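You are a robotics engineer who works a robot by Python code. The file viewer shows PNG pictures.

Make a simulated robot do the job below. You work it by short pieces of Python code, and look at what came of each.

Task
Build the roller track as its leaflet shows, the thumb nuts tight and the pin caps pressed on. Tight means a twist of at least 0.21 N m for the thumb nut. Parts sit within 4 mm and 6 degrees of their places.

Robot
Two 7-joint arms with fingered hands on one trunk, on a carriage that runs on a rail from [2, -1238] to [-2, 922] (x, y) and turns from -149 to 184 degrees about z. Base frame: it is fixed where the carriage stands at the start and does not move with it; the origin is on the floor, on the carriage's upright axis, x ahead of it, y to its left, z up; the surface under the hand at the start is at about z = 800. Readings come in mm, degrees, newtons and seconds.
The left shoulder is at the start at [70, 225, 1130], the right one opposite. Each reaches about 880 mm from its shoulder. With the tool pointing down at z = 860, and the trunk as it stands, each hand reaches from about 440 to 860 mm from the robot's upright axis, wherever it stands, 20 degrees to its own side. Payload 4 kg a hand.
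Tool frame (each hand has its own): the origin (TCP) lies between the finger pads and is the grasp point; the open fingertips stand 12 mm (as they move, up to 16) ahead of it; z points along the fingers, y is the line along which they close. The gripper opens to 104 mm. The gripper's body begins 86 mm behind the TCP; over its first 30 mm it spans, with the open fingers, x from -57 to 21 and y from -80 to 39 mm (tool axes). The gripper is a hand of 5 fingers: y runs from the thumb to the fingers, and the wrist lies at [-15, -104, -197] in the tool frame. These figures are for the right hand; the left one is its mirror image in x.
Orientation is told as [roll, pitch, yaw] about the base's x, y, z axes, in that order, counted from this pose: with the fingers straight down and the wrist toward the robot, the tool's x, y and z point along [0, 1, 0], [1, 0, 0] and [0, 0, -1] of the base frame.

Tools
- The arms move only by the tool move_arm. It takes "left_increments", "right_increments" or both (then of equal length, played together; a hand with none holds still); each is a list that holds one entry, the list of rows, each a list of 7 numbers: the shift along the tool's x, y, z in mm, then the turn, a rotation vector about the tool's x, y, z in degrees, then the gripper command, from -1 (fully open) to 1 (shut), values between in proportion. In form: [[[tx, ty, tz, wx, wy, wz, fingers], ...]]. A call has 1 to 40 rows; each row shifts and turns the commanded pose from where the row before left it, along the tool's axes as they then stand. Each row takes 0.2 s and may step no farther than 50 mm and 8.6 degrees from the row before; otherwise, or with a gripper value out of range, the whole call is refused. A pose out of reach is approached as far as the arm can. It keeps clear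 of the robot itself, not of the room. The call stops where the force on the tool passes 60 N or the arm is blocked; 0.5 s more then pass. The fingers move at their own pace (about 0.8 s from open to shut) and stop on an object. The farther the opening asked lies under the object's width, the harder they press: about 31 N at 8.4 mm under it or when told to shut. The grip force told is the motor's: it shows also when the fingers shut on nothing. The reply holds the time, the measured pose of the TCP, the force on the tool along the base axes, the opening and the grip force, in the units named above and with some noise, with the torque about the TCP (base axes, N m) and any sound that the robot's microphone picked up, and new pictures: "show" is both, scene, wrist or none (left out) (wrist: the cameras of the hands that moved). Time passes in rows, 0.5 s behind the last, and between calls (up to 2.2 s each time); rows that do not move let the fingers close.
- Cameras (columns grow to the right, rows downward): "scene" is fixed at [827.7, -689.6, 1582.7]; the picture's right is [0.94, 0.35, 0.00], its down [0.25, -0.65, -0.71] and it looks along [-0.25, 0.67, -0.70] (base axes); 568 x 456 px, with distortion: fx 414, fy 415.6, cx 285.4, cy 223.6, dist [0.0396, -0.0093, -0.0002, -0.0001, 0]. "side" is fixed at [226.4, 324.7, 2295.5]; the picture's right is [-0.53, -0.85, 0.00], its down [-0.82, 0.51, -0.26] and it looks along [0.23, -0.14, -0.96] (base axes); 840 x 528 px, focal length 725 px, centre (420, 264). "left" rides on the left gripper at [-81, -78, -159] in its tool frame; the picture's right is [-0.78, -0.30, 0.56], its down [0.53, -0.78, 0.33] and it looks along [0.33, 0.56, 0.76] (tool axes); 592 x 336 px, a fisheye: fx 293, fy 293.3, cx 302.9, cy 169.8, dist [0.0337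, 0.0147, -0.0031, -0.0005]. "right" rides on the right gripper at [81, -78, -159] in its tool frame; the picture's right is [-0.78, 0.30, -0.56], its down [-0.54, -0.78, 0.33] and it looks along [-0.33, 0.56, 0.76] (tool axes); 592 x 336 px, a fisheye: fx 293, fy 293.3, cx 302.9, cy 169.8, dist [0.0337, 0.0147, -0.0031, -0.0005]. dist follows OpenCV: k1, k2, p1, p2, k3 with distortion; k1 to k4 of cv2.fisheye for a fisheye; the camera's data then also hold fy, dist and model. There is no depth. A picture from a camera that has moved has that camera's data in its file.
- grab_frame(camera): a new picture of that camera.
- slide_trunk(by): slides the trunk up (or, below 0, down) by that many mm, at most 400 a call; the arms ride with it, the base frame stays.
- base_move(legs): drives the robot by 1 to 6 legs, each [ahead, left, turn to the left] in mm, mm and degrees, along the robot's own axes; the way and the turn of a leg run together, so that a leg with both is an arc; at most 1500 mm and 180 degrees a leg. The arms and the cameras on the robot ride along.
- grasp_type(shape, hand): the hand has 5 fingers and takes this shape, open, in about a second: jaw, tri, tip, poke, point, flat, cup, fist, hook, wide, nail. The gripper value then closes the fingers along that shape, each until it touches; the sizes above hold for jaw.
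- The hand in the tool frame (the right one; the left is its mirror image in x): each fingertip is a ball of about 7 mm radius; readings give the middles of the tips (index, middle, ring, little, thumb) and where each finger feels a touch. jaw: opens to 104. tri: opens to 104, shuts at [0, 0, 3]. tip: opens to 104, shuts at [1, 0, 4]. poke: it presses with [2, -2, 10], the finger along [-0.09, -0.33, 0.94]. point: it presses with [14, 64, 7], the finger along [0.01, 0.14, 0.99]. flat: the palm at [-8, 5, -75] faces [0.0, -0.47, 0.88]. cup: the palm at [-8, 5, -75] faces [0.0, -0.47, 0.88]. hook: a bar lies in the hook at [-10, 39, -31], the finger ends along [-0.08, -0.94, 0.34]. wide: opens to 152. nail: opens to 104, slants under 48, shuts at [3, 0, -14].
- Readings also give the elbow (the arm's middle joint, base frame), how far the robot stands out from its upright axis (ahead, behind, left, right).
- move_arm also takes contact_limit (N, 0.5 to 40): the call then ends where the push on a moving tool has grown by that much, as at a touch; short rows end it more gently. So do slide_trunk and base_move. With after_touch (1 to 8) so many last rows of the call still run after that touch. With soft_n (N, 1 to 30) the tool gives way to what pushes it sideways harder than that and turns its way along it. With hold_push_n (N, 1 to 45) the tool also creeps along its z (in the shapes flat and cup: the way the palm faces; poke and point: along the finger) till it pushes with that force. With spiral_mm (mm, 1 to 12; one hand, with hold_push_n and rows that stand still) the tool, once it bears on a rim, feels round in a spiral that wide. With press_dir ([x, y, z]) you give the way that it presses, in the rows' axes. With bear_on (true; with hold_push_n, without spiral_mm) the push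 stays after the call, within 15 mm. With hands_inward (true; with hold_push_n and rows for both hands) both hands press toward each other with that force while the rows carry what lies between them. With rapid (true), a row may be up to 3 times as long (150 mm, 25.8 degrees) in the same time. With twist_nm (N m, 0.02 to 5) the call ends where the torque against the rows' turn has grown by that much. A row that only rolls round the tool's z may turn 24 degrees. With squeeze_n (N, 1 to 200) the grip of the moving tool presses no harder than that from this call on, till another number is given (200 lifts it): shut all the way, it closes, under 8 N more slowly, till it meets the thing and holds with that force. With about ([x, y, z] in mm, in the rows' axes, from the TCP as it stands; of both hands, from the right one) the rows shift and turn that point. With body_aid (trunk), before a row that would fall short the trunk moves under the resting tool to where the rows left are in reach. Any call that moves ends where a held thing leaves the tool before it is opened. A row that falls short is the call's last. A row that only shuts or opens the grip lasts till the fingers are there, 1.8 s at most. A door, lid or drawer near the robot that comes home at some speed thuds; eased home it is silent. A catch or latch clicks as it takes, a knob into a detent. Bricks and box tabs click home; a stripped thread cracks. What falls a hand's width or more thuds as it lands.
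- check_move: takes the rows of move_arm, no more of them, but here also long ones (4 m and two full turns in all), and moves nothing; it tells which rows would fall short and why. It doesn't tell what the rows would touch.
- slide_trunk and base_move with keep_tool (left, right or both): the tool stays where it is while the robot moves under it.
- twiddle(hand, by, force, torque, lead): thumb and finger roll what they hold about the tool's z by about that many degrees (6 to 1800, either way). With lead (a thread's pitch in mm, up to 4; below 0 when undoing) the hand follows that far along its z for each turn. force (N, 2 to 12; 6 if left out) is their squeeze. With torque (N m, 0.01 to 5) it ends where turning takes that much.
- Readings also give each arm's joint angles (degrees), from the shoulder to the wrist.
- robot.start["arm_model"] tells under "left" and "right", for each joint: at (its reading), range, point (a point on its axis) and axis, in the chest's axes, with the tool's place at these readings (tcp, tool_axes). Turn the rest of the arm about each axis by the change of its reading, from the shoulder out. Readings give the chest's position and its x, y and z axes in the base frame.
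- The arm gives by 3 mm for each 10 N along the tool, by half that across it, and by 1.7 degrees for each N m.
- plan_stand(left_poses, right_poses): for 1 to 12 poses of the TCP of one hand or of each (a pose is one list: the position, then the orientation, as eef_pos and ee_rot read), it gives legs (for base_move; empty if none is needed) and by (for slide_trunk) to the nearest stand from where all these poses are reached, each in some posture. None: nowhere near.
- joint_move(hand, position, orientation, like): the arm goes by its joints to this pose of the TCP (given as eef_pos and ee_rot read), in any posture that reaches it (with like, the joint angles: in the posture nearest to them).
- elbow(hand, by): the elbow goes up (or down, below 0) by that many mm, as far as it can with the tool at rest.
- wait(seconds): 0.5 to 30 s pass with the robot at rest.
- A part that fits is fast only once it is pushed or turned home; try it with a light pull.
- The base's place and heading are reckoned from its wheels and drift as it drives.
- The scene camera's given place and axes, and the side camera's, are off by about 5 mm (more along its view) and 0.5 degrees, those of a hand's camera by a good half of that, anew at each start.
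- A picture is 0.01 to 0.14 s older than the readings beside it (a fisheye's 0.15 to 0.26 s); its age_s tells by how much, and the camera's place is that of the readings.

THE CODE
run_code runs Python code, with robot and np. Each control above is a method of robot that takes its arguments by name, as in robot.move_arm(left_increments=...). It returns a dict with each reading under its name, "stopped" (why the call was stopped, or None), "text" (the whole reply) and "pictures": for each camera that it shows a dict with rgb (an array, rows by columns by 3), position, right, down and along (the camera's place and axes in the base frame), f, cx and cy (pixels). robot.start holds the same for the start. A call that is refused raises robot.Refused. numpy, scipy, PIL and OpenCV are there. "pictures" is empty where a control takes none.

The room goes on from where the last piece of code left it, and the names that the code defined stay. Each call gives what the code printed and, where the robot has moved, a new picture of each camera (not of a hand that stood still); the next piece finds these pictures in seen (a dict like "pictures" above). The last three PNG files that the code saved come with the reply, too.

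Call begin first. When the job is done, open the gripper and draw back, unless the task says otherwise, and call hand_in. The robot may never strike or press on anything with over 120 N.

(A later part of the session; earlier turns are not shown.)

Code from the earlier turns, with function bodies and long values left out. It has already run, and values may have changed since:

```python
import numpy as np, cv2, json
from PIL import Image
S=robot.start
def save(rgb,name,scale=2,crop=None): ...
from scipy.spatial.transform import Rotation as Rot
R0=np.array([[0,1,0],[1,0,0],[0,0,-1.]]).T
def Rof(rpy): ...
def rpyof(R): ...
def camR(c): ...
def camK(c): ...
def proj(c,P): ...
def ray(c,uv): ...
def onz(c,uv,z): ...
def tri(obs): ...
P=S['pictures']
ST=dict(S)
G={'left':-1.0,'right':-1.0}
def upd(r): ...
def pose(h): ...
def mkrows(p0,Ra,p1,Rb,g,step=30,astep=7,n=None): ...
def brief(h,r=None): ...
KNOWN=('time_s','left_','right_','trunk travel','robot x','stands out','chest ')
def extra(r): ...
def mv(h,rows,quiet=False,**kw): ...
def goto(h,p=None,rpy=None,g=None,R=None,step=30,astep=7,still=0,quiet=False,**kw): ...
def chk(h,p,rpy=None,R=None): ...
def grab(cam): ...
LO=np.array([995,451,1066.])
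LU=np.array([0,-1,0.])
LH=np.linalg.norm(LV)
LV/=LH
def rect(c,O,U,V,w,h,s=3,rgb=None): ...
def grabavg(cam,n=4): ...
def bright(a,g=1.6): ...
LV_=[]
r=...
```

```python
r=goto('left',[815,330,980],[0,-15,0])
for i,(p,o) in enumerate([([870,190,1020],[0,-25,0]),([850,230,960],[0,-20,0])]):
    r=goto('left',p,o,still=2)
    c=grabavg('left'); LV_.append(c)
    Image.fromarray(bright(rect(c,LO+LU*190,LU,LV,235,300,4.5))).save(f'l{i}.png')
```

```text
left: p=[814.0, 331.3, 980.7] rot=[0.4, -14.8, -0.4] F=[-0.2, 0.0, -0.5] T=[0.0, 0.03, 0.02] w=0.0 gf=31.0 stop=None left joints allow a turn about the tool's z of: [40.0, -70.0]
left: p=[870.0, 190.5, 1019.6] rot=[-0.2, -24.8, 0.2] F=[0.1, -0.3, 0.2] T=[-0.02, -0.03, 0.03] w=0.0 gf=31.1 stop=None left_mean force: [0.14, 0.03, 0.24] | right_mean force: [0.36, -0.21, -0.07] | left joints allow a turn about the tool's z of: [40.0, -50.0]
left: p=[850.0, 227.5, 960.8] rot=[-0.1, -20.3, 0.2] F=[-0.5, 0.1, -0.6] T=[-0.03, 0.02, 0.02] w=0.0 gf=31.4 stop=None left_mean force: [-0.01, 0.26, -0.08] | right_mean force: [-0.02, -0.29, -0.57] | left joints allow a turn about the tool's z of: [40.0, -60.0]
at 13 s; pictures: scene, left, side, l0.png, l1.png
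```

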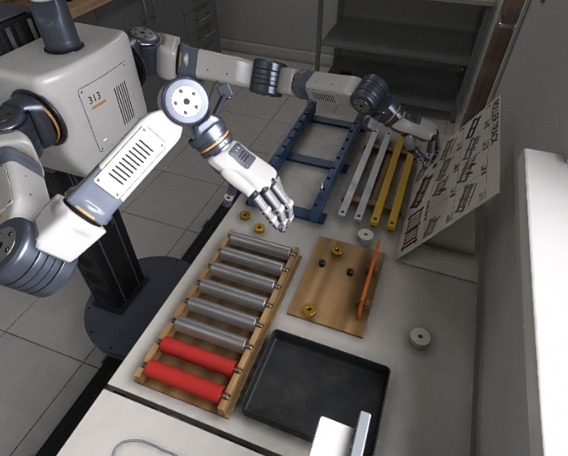

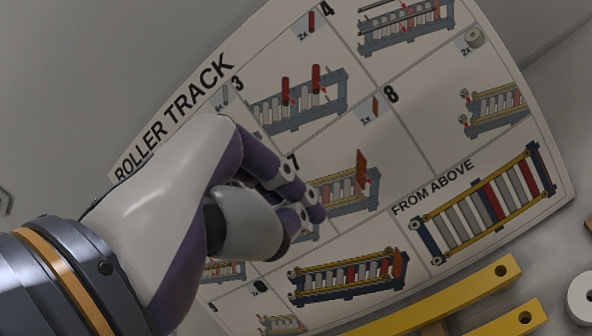

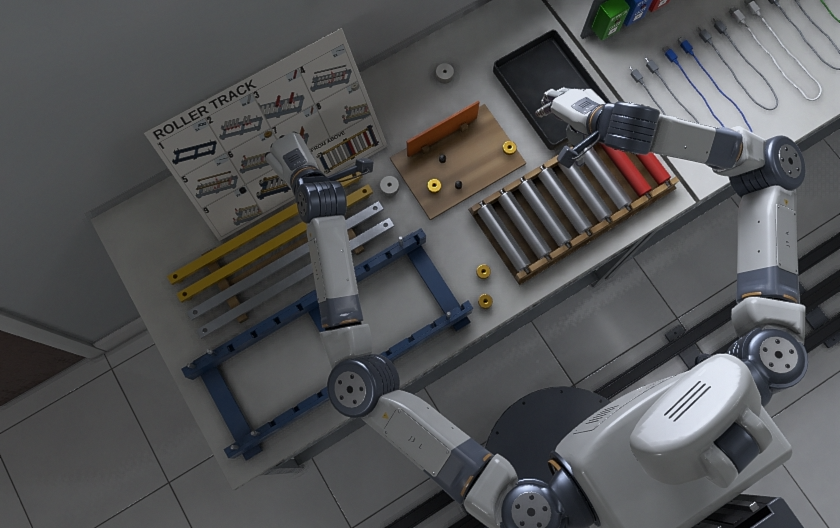

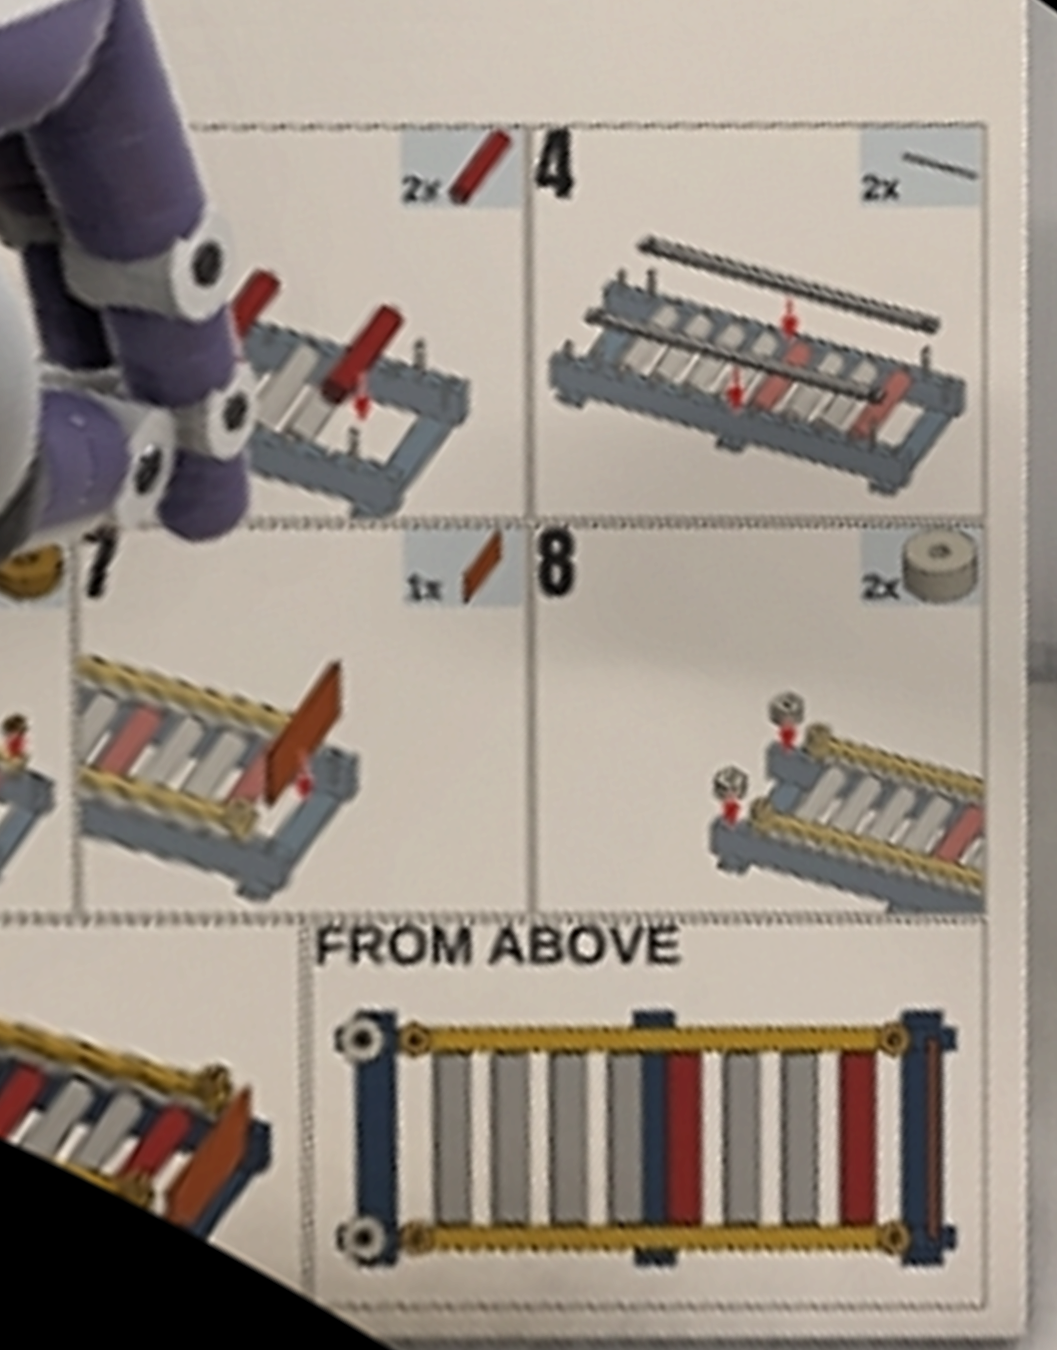

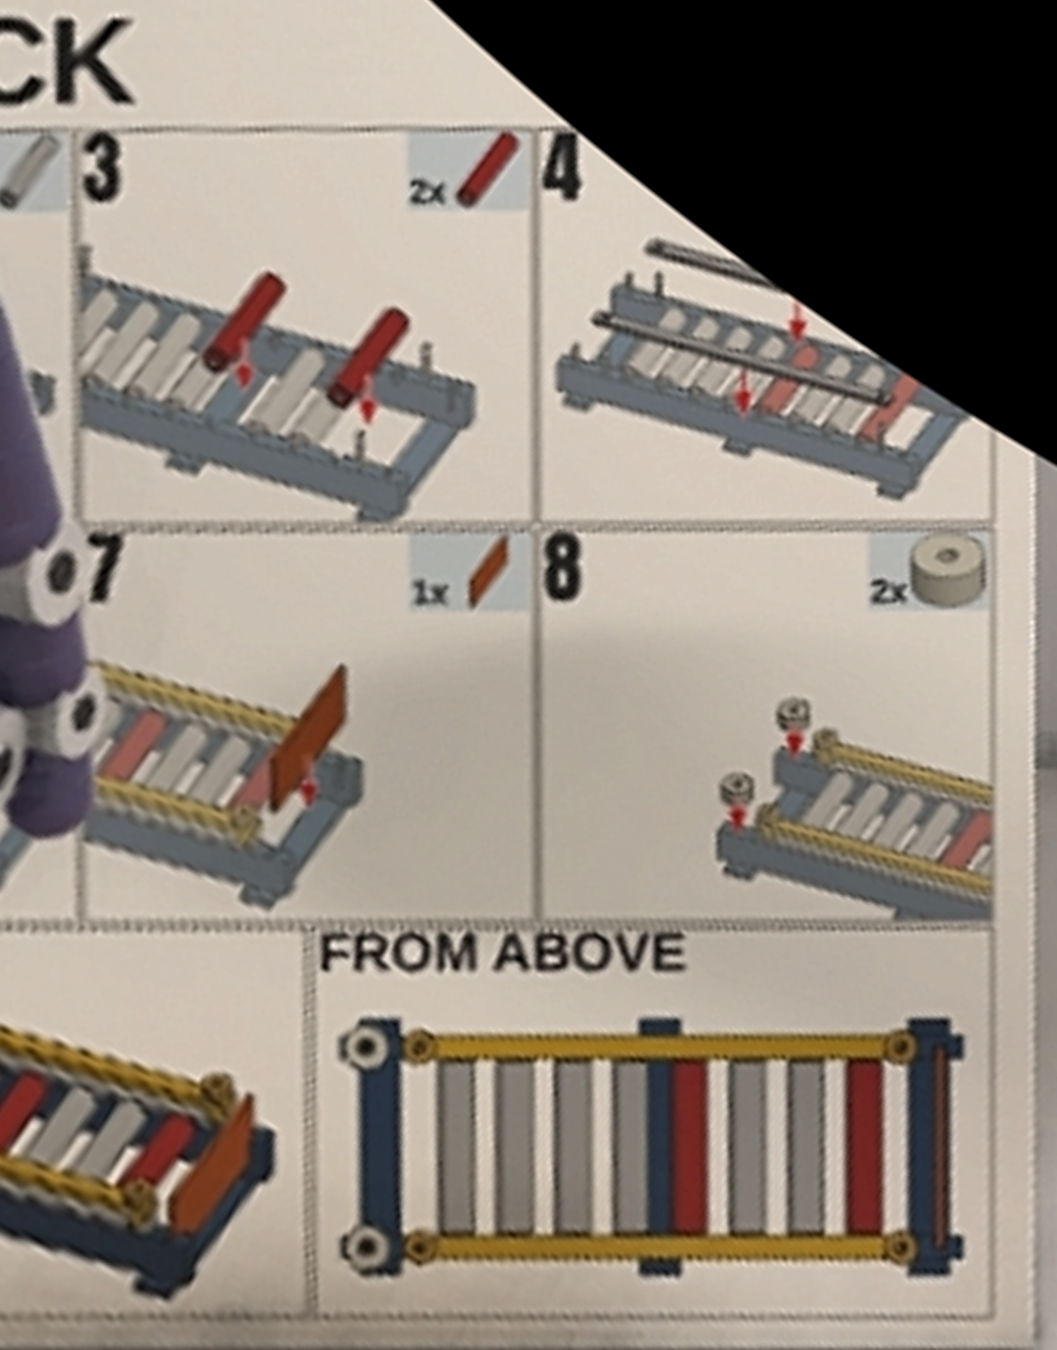

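```python
VIEWS=[]
def view(h,n=3,tag=''):
    c=grabavg(h,n); p,R=pose(h); c['tcp']=p; c['R']=R; c['hand']=h; c['tag']=tag; VIEWS.append(c); return c
r=grab('left'); 
r=robot.grab_frame(camera='left'); print(r.keys(), r['text'])
goto('left',[700,260,1000],[0,0,0],still=3)
ims=[]
for p in ([620,200,960],[620,350,960],[620,500,960],[620,650,960]):
    goto('left',p,[0,0,0],still=3); c=view('left'); ims.append(bright(c['rgb'],1.4))
save(np.vstack(ims[:2]),'a.png',2); save(np.vstack(ims[2:]),'b.png',2)
```

```text
dict_keys(['stopped', 'text', 'taken', 'pictures']) taken
left: p=[700.6, 261.3, 1000.8] rot=[0.0, -0.2, -0.4] F=[-0.6, 0.0, -0.2] T=[0.0, 0.01, -0.01] w=0.0 gf=31.0 stop=None left_mean force: [-0.22, -0.05, -0.3] | right_mean force: [-0.02, 0.27, -0.02] | left joints allow a turn about the tool's z of: [80.0, -110.0]
left: p=[622.7, 200.5, 958.1] rot=[0.0, 0.1, 0.3] F=[-0.3, 0.6, -0.3] T=[0.01, 0.01, 0.02] w=0.0 gf=31.2 stop=None left_mean force: [-0.62, -0.35, -0.08] | right_mean force: [-0.14, 0.12, 0.13] | left joints allow a turn about the tool's z of: [140.0, -150.0]
left: p=[618.9, 350.2, 959.6] rot=[0.0, 0.0, 0.3] F=[0.6, 0.4, 0.0] T=[-0.01, 0.0, 0.01] w=0.0 gf=31.4 stop=None left_mean force: [0.08, 0.04, 0.09] | right_mean force: [-0.04, 0.11, -0.36] | left joints allow a turn about the tool's z of: [120.0, -160.0]
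left: p=[621.1, 499.0, 961.5] rot=[-0.1, 0.1, -0.4] F=[0.1, 0.3, 0.2] T=[0.02, 0.02, -0.01] w=0.0 gf=31.2 stop=None left_mean force: [0.32, 0.41, 0.15] | right_mean force: [-0.11, 0.06, -0.28] | left joints allow a turn about the tool's z of: [70.0, -140.0]
left: p=[618.5, 650.1, 960.5] rot=[0.2, -0.1, -0.1] F=[0.4, 0.3, 0.8] T=[-0.01, 0.0, -0.01] w=0.0 gf=31.1 stop=None left_mean force: [-0.12, 0.41, -0.52] | right_mean force: [-0.15, 0.13, 0.12] | left joints allow a turn about the tool's z of: [20.0, -110.0]
at 21 s; pictures: scene, left, side, a.png, b.png
```

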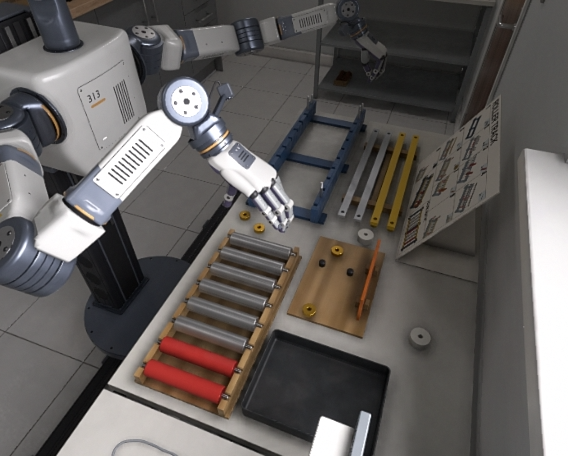

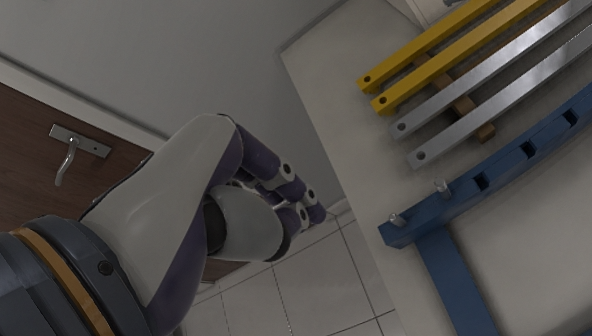

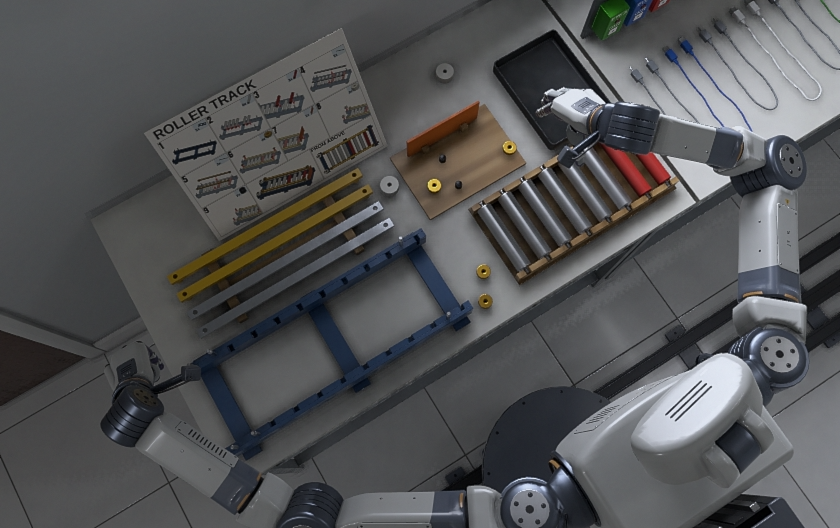

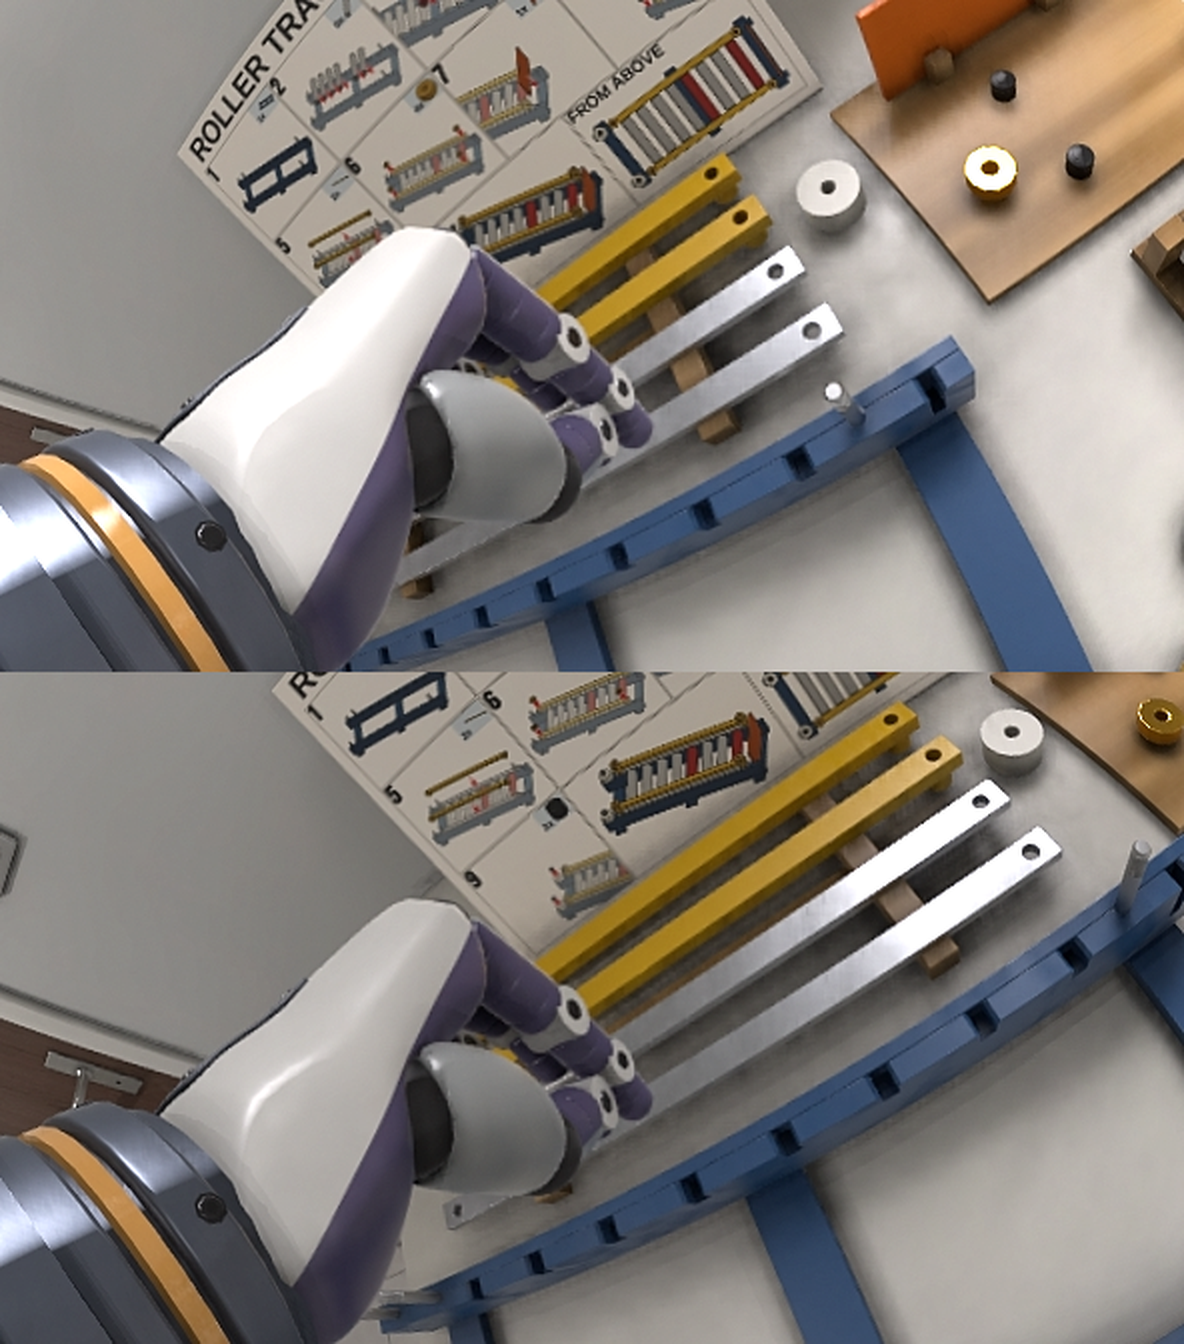

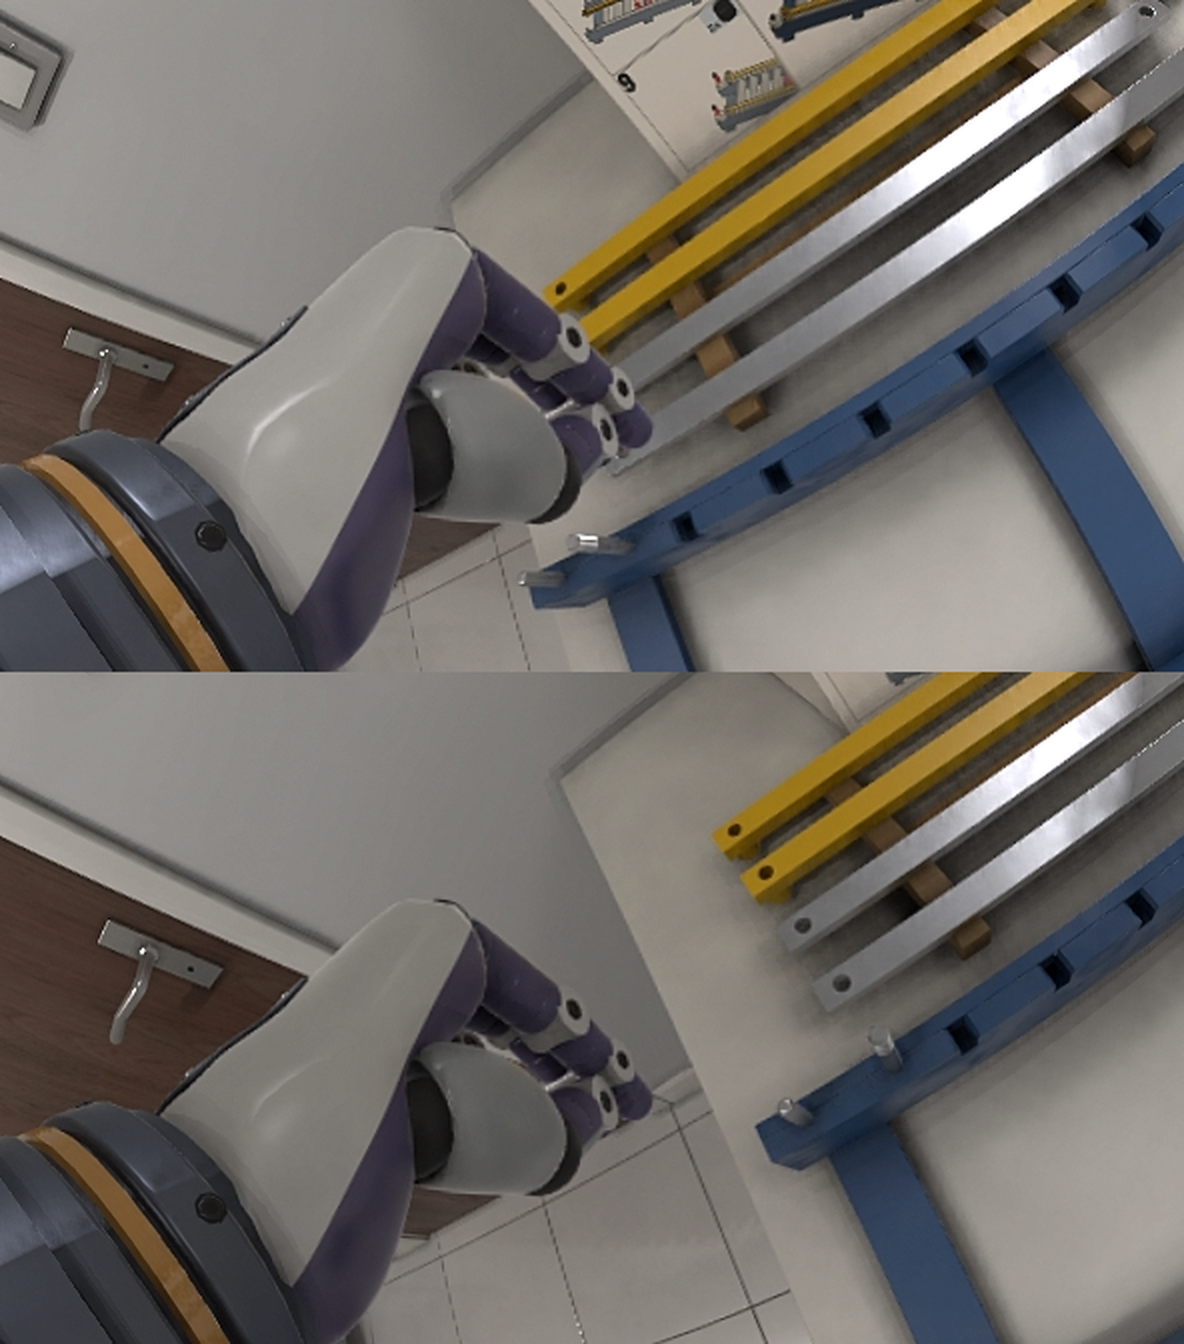

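```python
goto('left',[560,450,1000],[0,0,0],still=3)
np.set_printoptions(precision=2,suppress=True,linewidth=150)
for i in range(4):
    r=upd(robot.wait(seconds=0.5)); print(r['left_eef_pos'],r['left_ee_rot'])
for d in ([30,0,0],[-30,0,0],[-30,0,0],[30,0,0],[0,30,0],[0,-30,0],[0,-30,0],[0,30,0],[0,0,30],[0,0,-30],[1,0,0],[1,0,0],[-1,0,0],[-1,0,0]):
    r=mv('left',[d+[0,0,0,1]]+[[0,0,0,0,0,0,1]]*2,quiet=True); c=grab('left'); print(d,r['left_eef_pos'],r['left_ee_rot'],c['position'])
```

```text
left: p=[560.2, 450.2, 1001.8] rot=[0.2, -0.1, -0.1] F=[0.9, 0.0, -0.7] T=[0.02, -0.04, 0.02] w=0.0 gf=31.2 stop=None left_mean force: [-0.21, -0.28, 0.02] | right_mean force: [-0.11, 0.02, -0.12] | left joints allow a turn about the tool's z of: [100.0, -170.0]
[560.3, 450.3, 1001.8] [0.2, -0.1, -0.1]
[560.3, 450.3, 1001.7] [0.2, -0.1, -0.1]
[560.3, 450.4, 1001.7] [0.2, -0.1, -0.1]
[560.3, 450.4, 1001.7] [0.2, -0.1, 0.0]
[30, 0, 0] [562.2, 479.7, 1001.1] [0.2, -0.1, -0.1] [ 483.6  397.4 1160.3]
[-30, 0, 0] [562.0, 451.7, 1001.6] [0.2, -0.1, 0.0] [ 482.4  368.7 1158.7]
[-30, 0, 0] [561.6, 421.3, 1000.8] [0.2, -0.1, -0.1] [ 483.6  338.6 1160.2]
[30, 0, 0] [561.3, 450.5, 1000.2] [0.2, -0.1, -0.1] [ 483.2  369.  1160.3]
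[0, 30, 0] [591.9, 449.8, 1000.9] [0.2, -0.1, -0.1] [ 513.6  367.9 1159.8]
[0, -30, 0] [560.3, 450.7, 1000.4] [0.2, -0.1, -0.1] [ 482.9  369.1 1160.3]
[0, -30, 0] [530.6, 449.9, 1001.1] [0.1, 0.0, 0.3] [ 452.9  369.6 1159.7]
[0, 30, 0] [561.7, 449.6, 999.7] [0.1, 0.1, 0.2] [ 483.5  368.6 1159.8]
[0, 0, 30] [561.2, 450.0, 970.9] [0.2, 0.0, 0.2] [ 483.1  368.6 1130.7]
[0, 0, -30] [560.7, 451.7, 1001.7] [0.1, 0.1, 0.2] [ 483.9  369.1 1159.6]
[1, 0, 0] [561.6, 450.9, 1000.1] [0.1, 0.0, 0.2] [ 483.3  370.2 1160.7]
[1, 0, 0] [560.3, 453.0, 1000.7] [0.1, 0.0, 0.2] [ 484.   370.3 1159.8]
[-1, 0, 0] [560.9, 451.1, 1001.0] [0.1, 0.0, 0.2] [ 484.6  369.2 1159.8]
[-1, 0, 0] [561.3, 449.1, 1000.7] [0.1, 0.0, 0.3] [ 484.   369.3 1160.8]
at 38 s; pictures: scene, left, side
```

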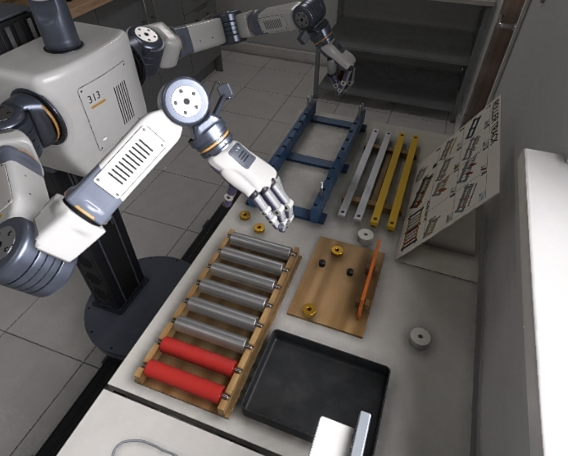

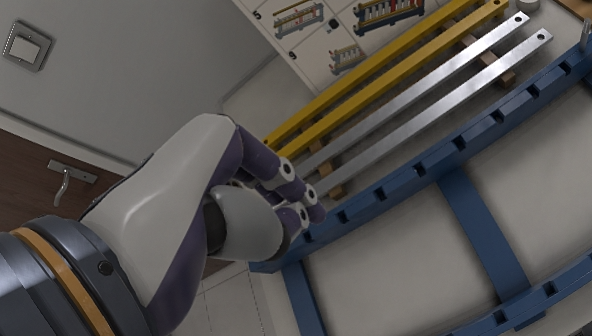

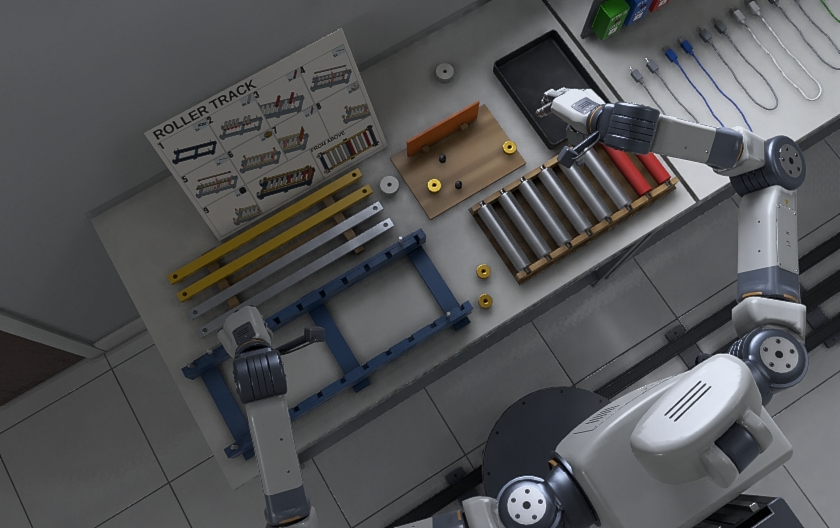

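```python
def skew(v): return np.array([[0,-v[2],v[1]],[v[2],0,-v[0]],[-v[1],v[0],0]])
EST={}
SP,SR=0.7,np.radians(0.2)
def reset(h):
    p,R=pose(h); EST[h]=dict(p=p,R=R,C=np.diag([SP**2]*3+[SR**2]*3))
def prop(h,rows):
    e=EST[h]; p0=e['p'].copy(); p=p0.copy(); R=e['R'].copy()
    for w in rows:
        p=p+R@np.array(w[:3]); R=R@Rot.from_rotvec(w[3:6],degrees=True).as_matrix()
    F=np.eye(6); F[:3,3:]=-skew(p-p0); d=np.linalg.norm(p-p0)
    e['C']=F@e['C']@F.T+np.diag([0.0004+(d*0.0007)**2]*3+[np.radians(0.005+d*0.00005)**2]*3); e['p']=p; e['R']=R
def corr(h):
    e=EST[h]; p,R=pose(h); y=np.r_[p-e['p'],Rot.from_matrix(R@e['R'].T).as_rotvec()]
    if np.linalg.norm(y[:3])>4.5 or np.degrees(np.linalg.norm(y[3:]))>1.5:
        print('  filter reset',h,y[:3],np.degrees(y[3:])); reset(h); return y
    K=e['C']@np.linalg.inv(e['C']+np.diag([SP**2]*3+[SR**2]*3)); dx=K@y
    e['p']=e['p']+dx[:3]; e['R']=Rot.from_rotvec(dx[3:]).as_matrix()@e['R']; e['C']=(np.eye(6)-K)@e['C']; return y
reset('left'); reset('right')
def brief(h,r=None):
    r=r or ST
    F=r.get(h+'_mean force',r[h+'_force'])
    return f"{h[0]}: p={r[h+'_eef_pos']} rot={r[h+'_ee_rot']} F={np.round(F,1).tolist()} T={r[h+'_ft_torque']} w={r[h+'_width']} gf={r[h+'_grasp_force']}"+(f" STOP={r.get('stopped')}" if r.get('stopped') else '')
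def extra(r):
    L=[l for l in r['text'].split('\n') if l.strip() and (not l.startswith(KNOWN) or 'touch' in l) and 'joints allow' not in l and l!=str(r.get('stopped'))]
    return ' | '.join(L)
SPECIAL=('hold_push_n','soft_n','spiral_mm','about','body_aid')
def mv(h,rows,quiet=False,free=True,**kw):
    r=None
    for i in range(0,len(rows),40):
        ch=rows[i:i+40]
        r=upd(robot.move_arm(**{h+'_increments':[ch]},**kw))
        if r['stopped'] or any(k in kw for k in SPECIAL): reset(h)
        else: prop(h,ch)
        if r['stopped']: break
    else:
        if free and not any(k in kw for k in SPECIAL) and not any(rows[-1][:6]) and any(any(w[:6]) for w in rows): corr(h)
    G[h]=rows[-1][6]
    if not quiet or r['stopped']: print(brief(h,r),extra(r))
    return r
def goto(h,p=None,rpy=None,g=None,R=None,step=30,astep=7,still=1,quiet=False,**kw):
    p0,Ra=EST[h]['p'],EST[h]['R']
    p1=p0 if p is None else np.array(p,float)
    Rb=R if R is not None else (Ra if rpy is None else Rof(rpy))
    g=G[h] if g is None else g
    rows=mkrows(p0,Ra,p1,Rb,g,step,astep)+[[0,0,0,0,0,0,float(g)]]*still
    return mv(h,rows,quiet=quiet,**kw)
def chk(h,p,rpy=None,R=None,pr=True):
    p0,Ra=EST[h]['p'],EST[h]['R']; Rb=R if R is not None else (Ra if rpy is None else Rof(rpy))
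    rows=mkrows(p0,Ra,np.array(p,float),Rb,G[h],45,8)
    r=robot.check_move(**{h+'_increments':[rows]}); ok=r['text'].startswith('every row')
    if pr and not ok: print(p,rpy,r['text'].split('\n')[0:3])
    return ok
def view(h,n=2,tag=''):
    c=grabavg(h,n); p,R=pose(h); c['tcp']=p; c['R']=R; c['ep']=EST[h]['p'].copy(); c['eR']=EST[h]['R'].copy(); c['hand']=h; c['tag']=tag; VIEWS.append(c); return c
def lookpose(h,T,rpy,off=(90,50,120)):
    o=np.array(off,float); o[0]*=(-1 if h=='left' else 1)
    return np.array(T,float)-Rof(rpy)@o
goto('right',[520,-420,1080],[0,0,0],g=1,still=2)
T=[700,60,820]; ims=[]
for o,off in [([0,0,0],(90,50,130)),([0,0,-40],(90,50,140)),([0,0,-80],(110,40,150)),([20,0,-60],(90,50,160)),([-15,-20,-20],(100,40,160)),([0,15,10],(90,70,170)),([0,0,40],(100,40,140)),([20,-10,20],(100,40,170))]:
    p=lookpose('left',T,o,off); 
    if p[2]<950: p[2]=950
    if not chk('left',p,o): continue
    goto('left',p,o,still=3); c=view('left',tag='cal'); ims.append(bright(c['rgb'],1.3))
while len(ims)%2: ims.append(ims[0]*0)
save(np.vstack([np.hstack(ims[i:i+2]) for i in range(0,len(ims),2)]),'a.png',1)
```

```text
r: p=[520.4, -419.9, 1080.6] rot=[0.0, 0.0, 0.0] F=[-0.0, -0.1, -0.0] T=[0.02, 0.03, 0.0] w=34.0 gf=0.2 
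l: p=[649.5, 152.3, 950.9] rot=[0.2, 0.0, 0.3] F=[0.2, -0.2, -0.2] T=[-0.02, 0.02, 0.0] w=0.0 gf=30.8 
l: p=[719.5, 160.7, 959.6] rot=[-0.1, 0.1, -40.2] F=[0.3, 0.3, 0.3] T=[-0.03, -0.01, 0.02] w=0.0 gf=31.3 
[801.38 118.49 970.  ] [0, 0, -80] ['left hand would fall short: row 3, 4, 5 (row 3: the arm is stretched; short by 5.0 mm and 2.0 degrees; no clear posture reaches the last pose from here; with body_aid the robot looks for a place from which the rows are in reach)', 'left fingertips at the last pose, as now bent (base frame): [[794.0, 116.0, 967.0], [810.0, 118.0, 967.0], [828.0, 119.0, 970.0], [844.0, 120.0, 982.0], [801.0, 110.0, 972.0]]']
l: p=[700.3, 117.3, 1000.7] rot=[19.9, -0.1, -60.2] F=[0.0, -0.3, -0.4] T=[0.0, -0.02, 0.02] w=0.0 gf=31.2 
l: p=[670.0, 217.9, 949.1] rot=[-15.2, -20.0, -20.0] F=[-0.6, 0.1, 0.3] T=[0.02, -0.02, 0.01] w=0.0 gf=31.0 
l: p=[660.3, 146.2, 1002.4] rot=[-0.2, 14.9, 9.8] F=[-0.0, 0.3, 0.1] T=[-0.01, 0.0, 0.02] w=0.0 gf=30.7 
l: p=[604.7, 111.9, 960.0] rot=[-0.4, 0.1, 40.0] F=[-0.1, 0.1, -0.4] T=[0.01, 0.02, -0.05] w=0.0 gf=30.9 
l: p=[620.1, 69.2, 1004.0] rot=[20.0, -10.0, 19.8] F=[-0.1, -0.2, 0.3] T=[0.01, 0.03, 0.01] w=0.0 gf=31.0
at 56 s; pictures: scene, right, left, side, a.png
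```

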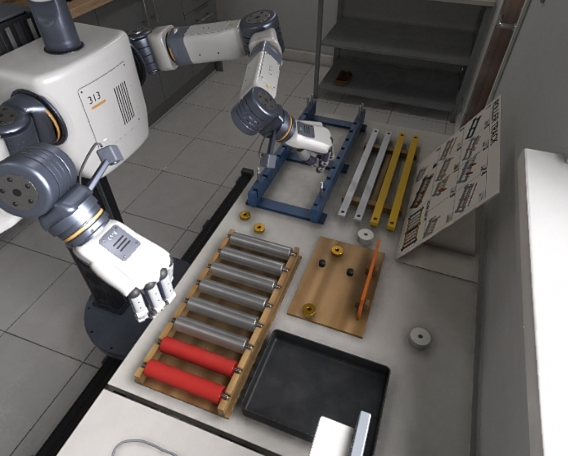

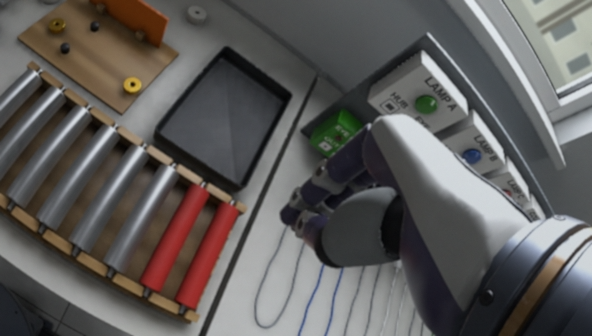

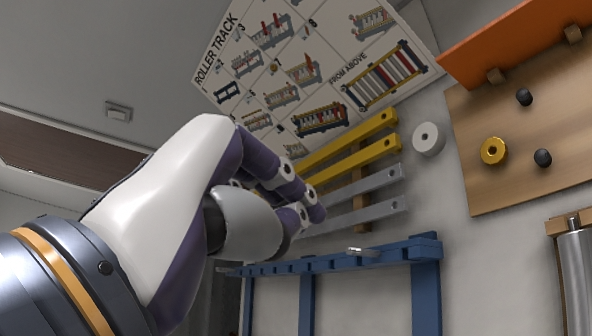

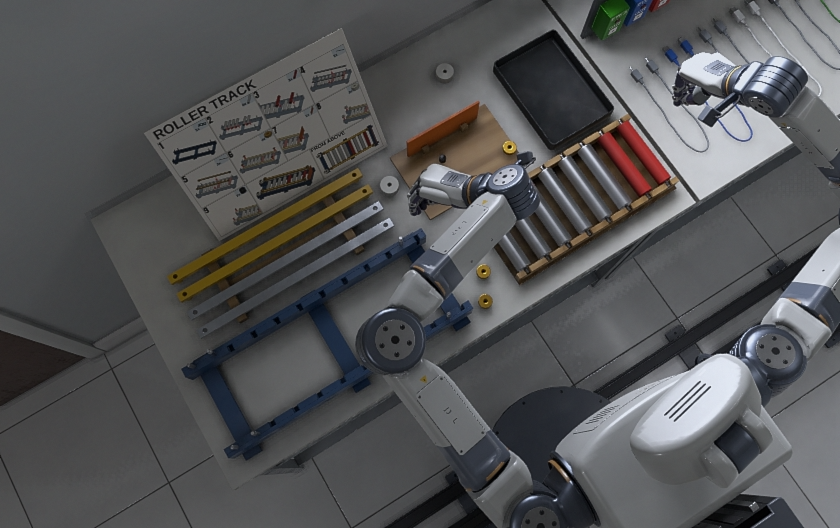

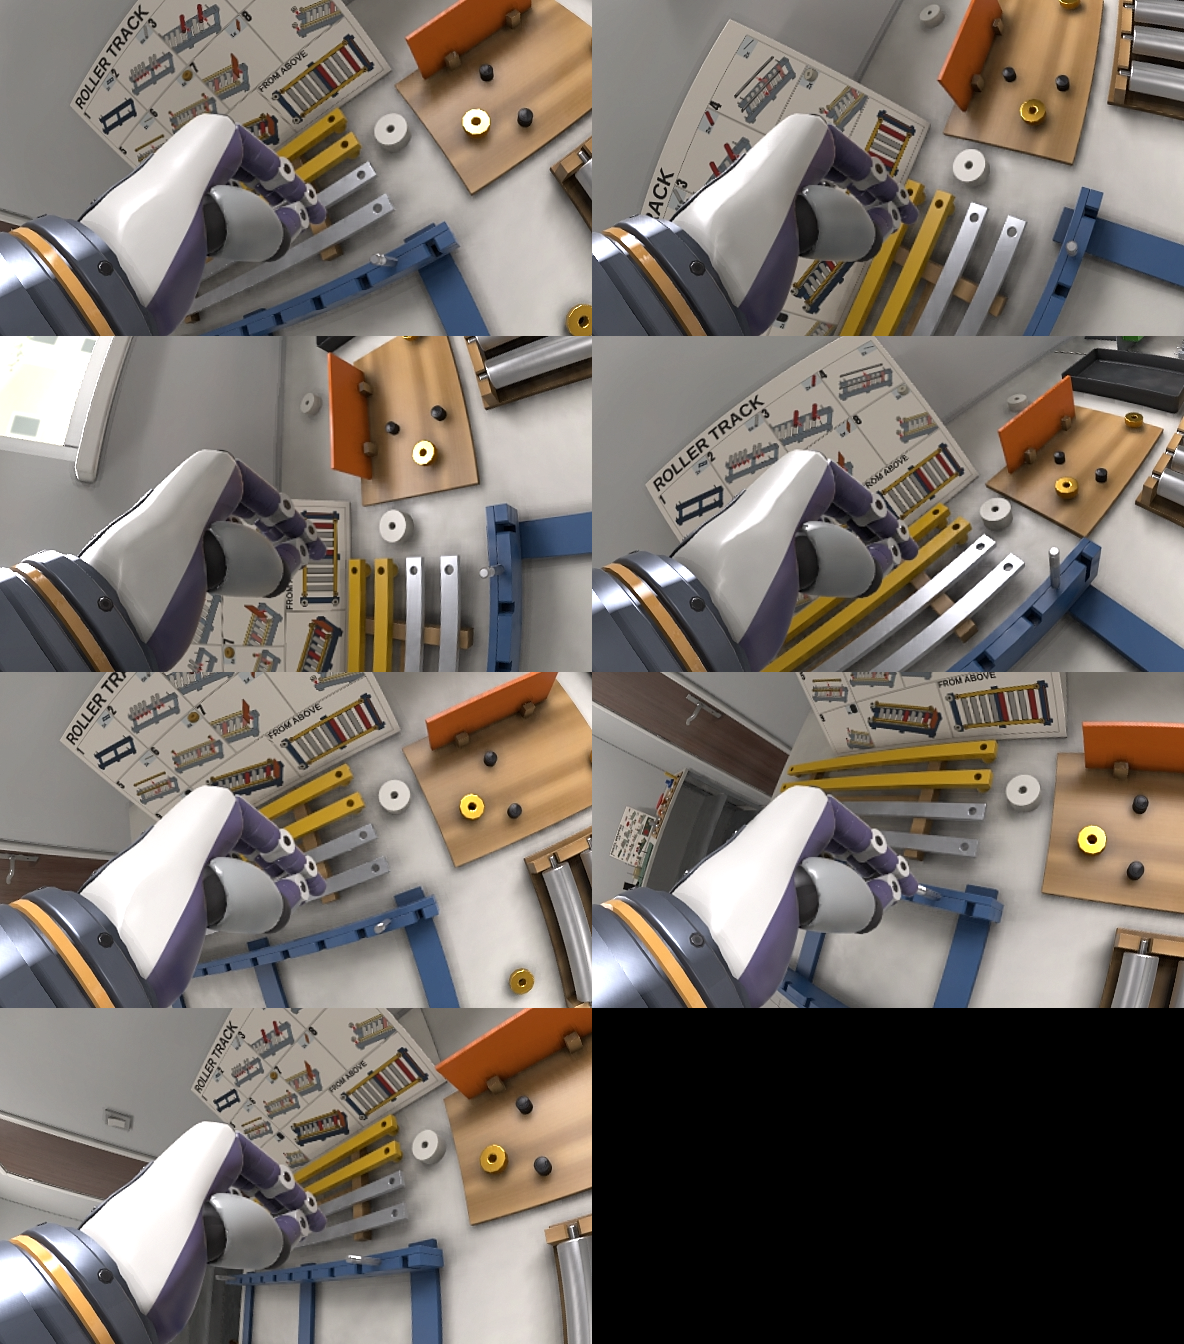

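```python
ims=[]
for T,o,off in [([480,60,840],[0,0,0],(90,30,130)),([460,200,850],[0,0,-30],(90,30,110)),([540,200,850],[0,0,-90],(70,50,130)),([540,420,850],[0,0,-90],(70,50,130)),([500,560,850],[0,0,-70],(70,50,120)),([470,570,850],[0,0,0],(90,30,110)),([650,570,850],[0,0,20],(100,40,120)),([700,560,830],[0,-10,0],(100,40,130))]:
    p=lookpose('left',T,o,off); 
    if p[2]<960: p[2]=960
    if not chk('left',p,o): continue
    goto('left',p,o,still=3); c=view('left',tag='cal'); ims.append(bright(c['rgb'],1.3))
while len(ims)%2: ims.append(ims[0]*0)
save(np.vstack([np.hstack(ims[i:i+2]) for i in range(0,len(ims),2)]),'a.png',1)
goto('left',[520,600,1050],[0,0,0],still=2)
```

```text
l: p=[448.2, 150.3, 970.5] rot=[-0.1, 0.2, -0.1] F=[-0.2, 0.2, 0.1] T=[-0.01, 0.02, 0.03] w=0.0 gf=31.6 
l: p=[478.3, 292.6, 960.2] rot=[-0.1, 0.0, -30.0] F=[0.4, 0.0, 0.1] T=[-0.03, 0.0, -0.03] w=0.0 gf=30.8 
l: p=[612.1, 250.1, 978.8] rot=[-0.1, -0.1, -90.2] F=[-0.0, -0.1, 0.1] T=[-0.02, 0.01, 0.01] w=0.0 gf=30.6 
l: p=[610.3, 468.8, 977.8] rot=[-0.1, -0.2, -90.2] F=[-0.2, 0.8, 0.0] T=[0.01, 0.0, 0.02] w=0.0 gf=30.5 
[548.68 630.93 970.  ] [0, 0, -70] ['left hand would fall short: row 2, 3, 4 (row 2: the arm is stretched; short by 22.0 mm and 2.0 degrees; no clear posture reaches the last pose from here; it does with the tool turned by [27.0, -13.0, 0.0] degrees about the base axes; with body_aid the robot looks for a place from which the rows are in reach)', 'left fingertips at the last pose, as now bent (base frame): [[543.0, 628.0, 967.0], [558.0, 632.0, 967.0], [576.0, 637.0, 970.0], [592.0, 640.0, 982.0], [551.0, 623.0, 973.0]]']
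l: p=[439.1, 659.8, 960.6] rot=[-0.3, -0.1, -0.3] F=[-0.3, 0.0, -0.2] T=[0.01, 0.01, 0.0] w=0.0 gf=31.1 
l: p=[578.9, 649.0, 968.7] rot=[0.1, 0.2, 19.8] F=[0.0, 0.1, 0.0] T=[0.03, -0.03, 0.04] w=0.0 gf=30.8 
l: p=[639.0, 660.2, 959.9] rot=[0.0, -10.3, 0.0] F=[0.6, -0.0, 0.3] T=[-0.01, -0.02, 0.0] w=0.0 gf=31.2 
l: p=[520.3, 599.5, 1049.6] rot=[0.1, 0.0, -0.1] F=[-0.5, 0.0, 0.0] T=[0.0, 0.0, -0.03] w=0.0 gf=30.9
at 74 s; pictures: scene, left, side, a.png
```

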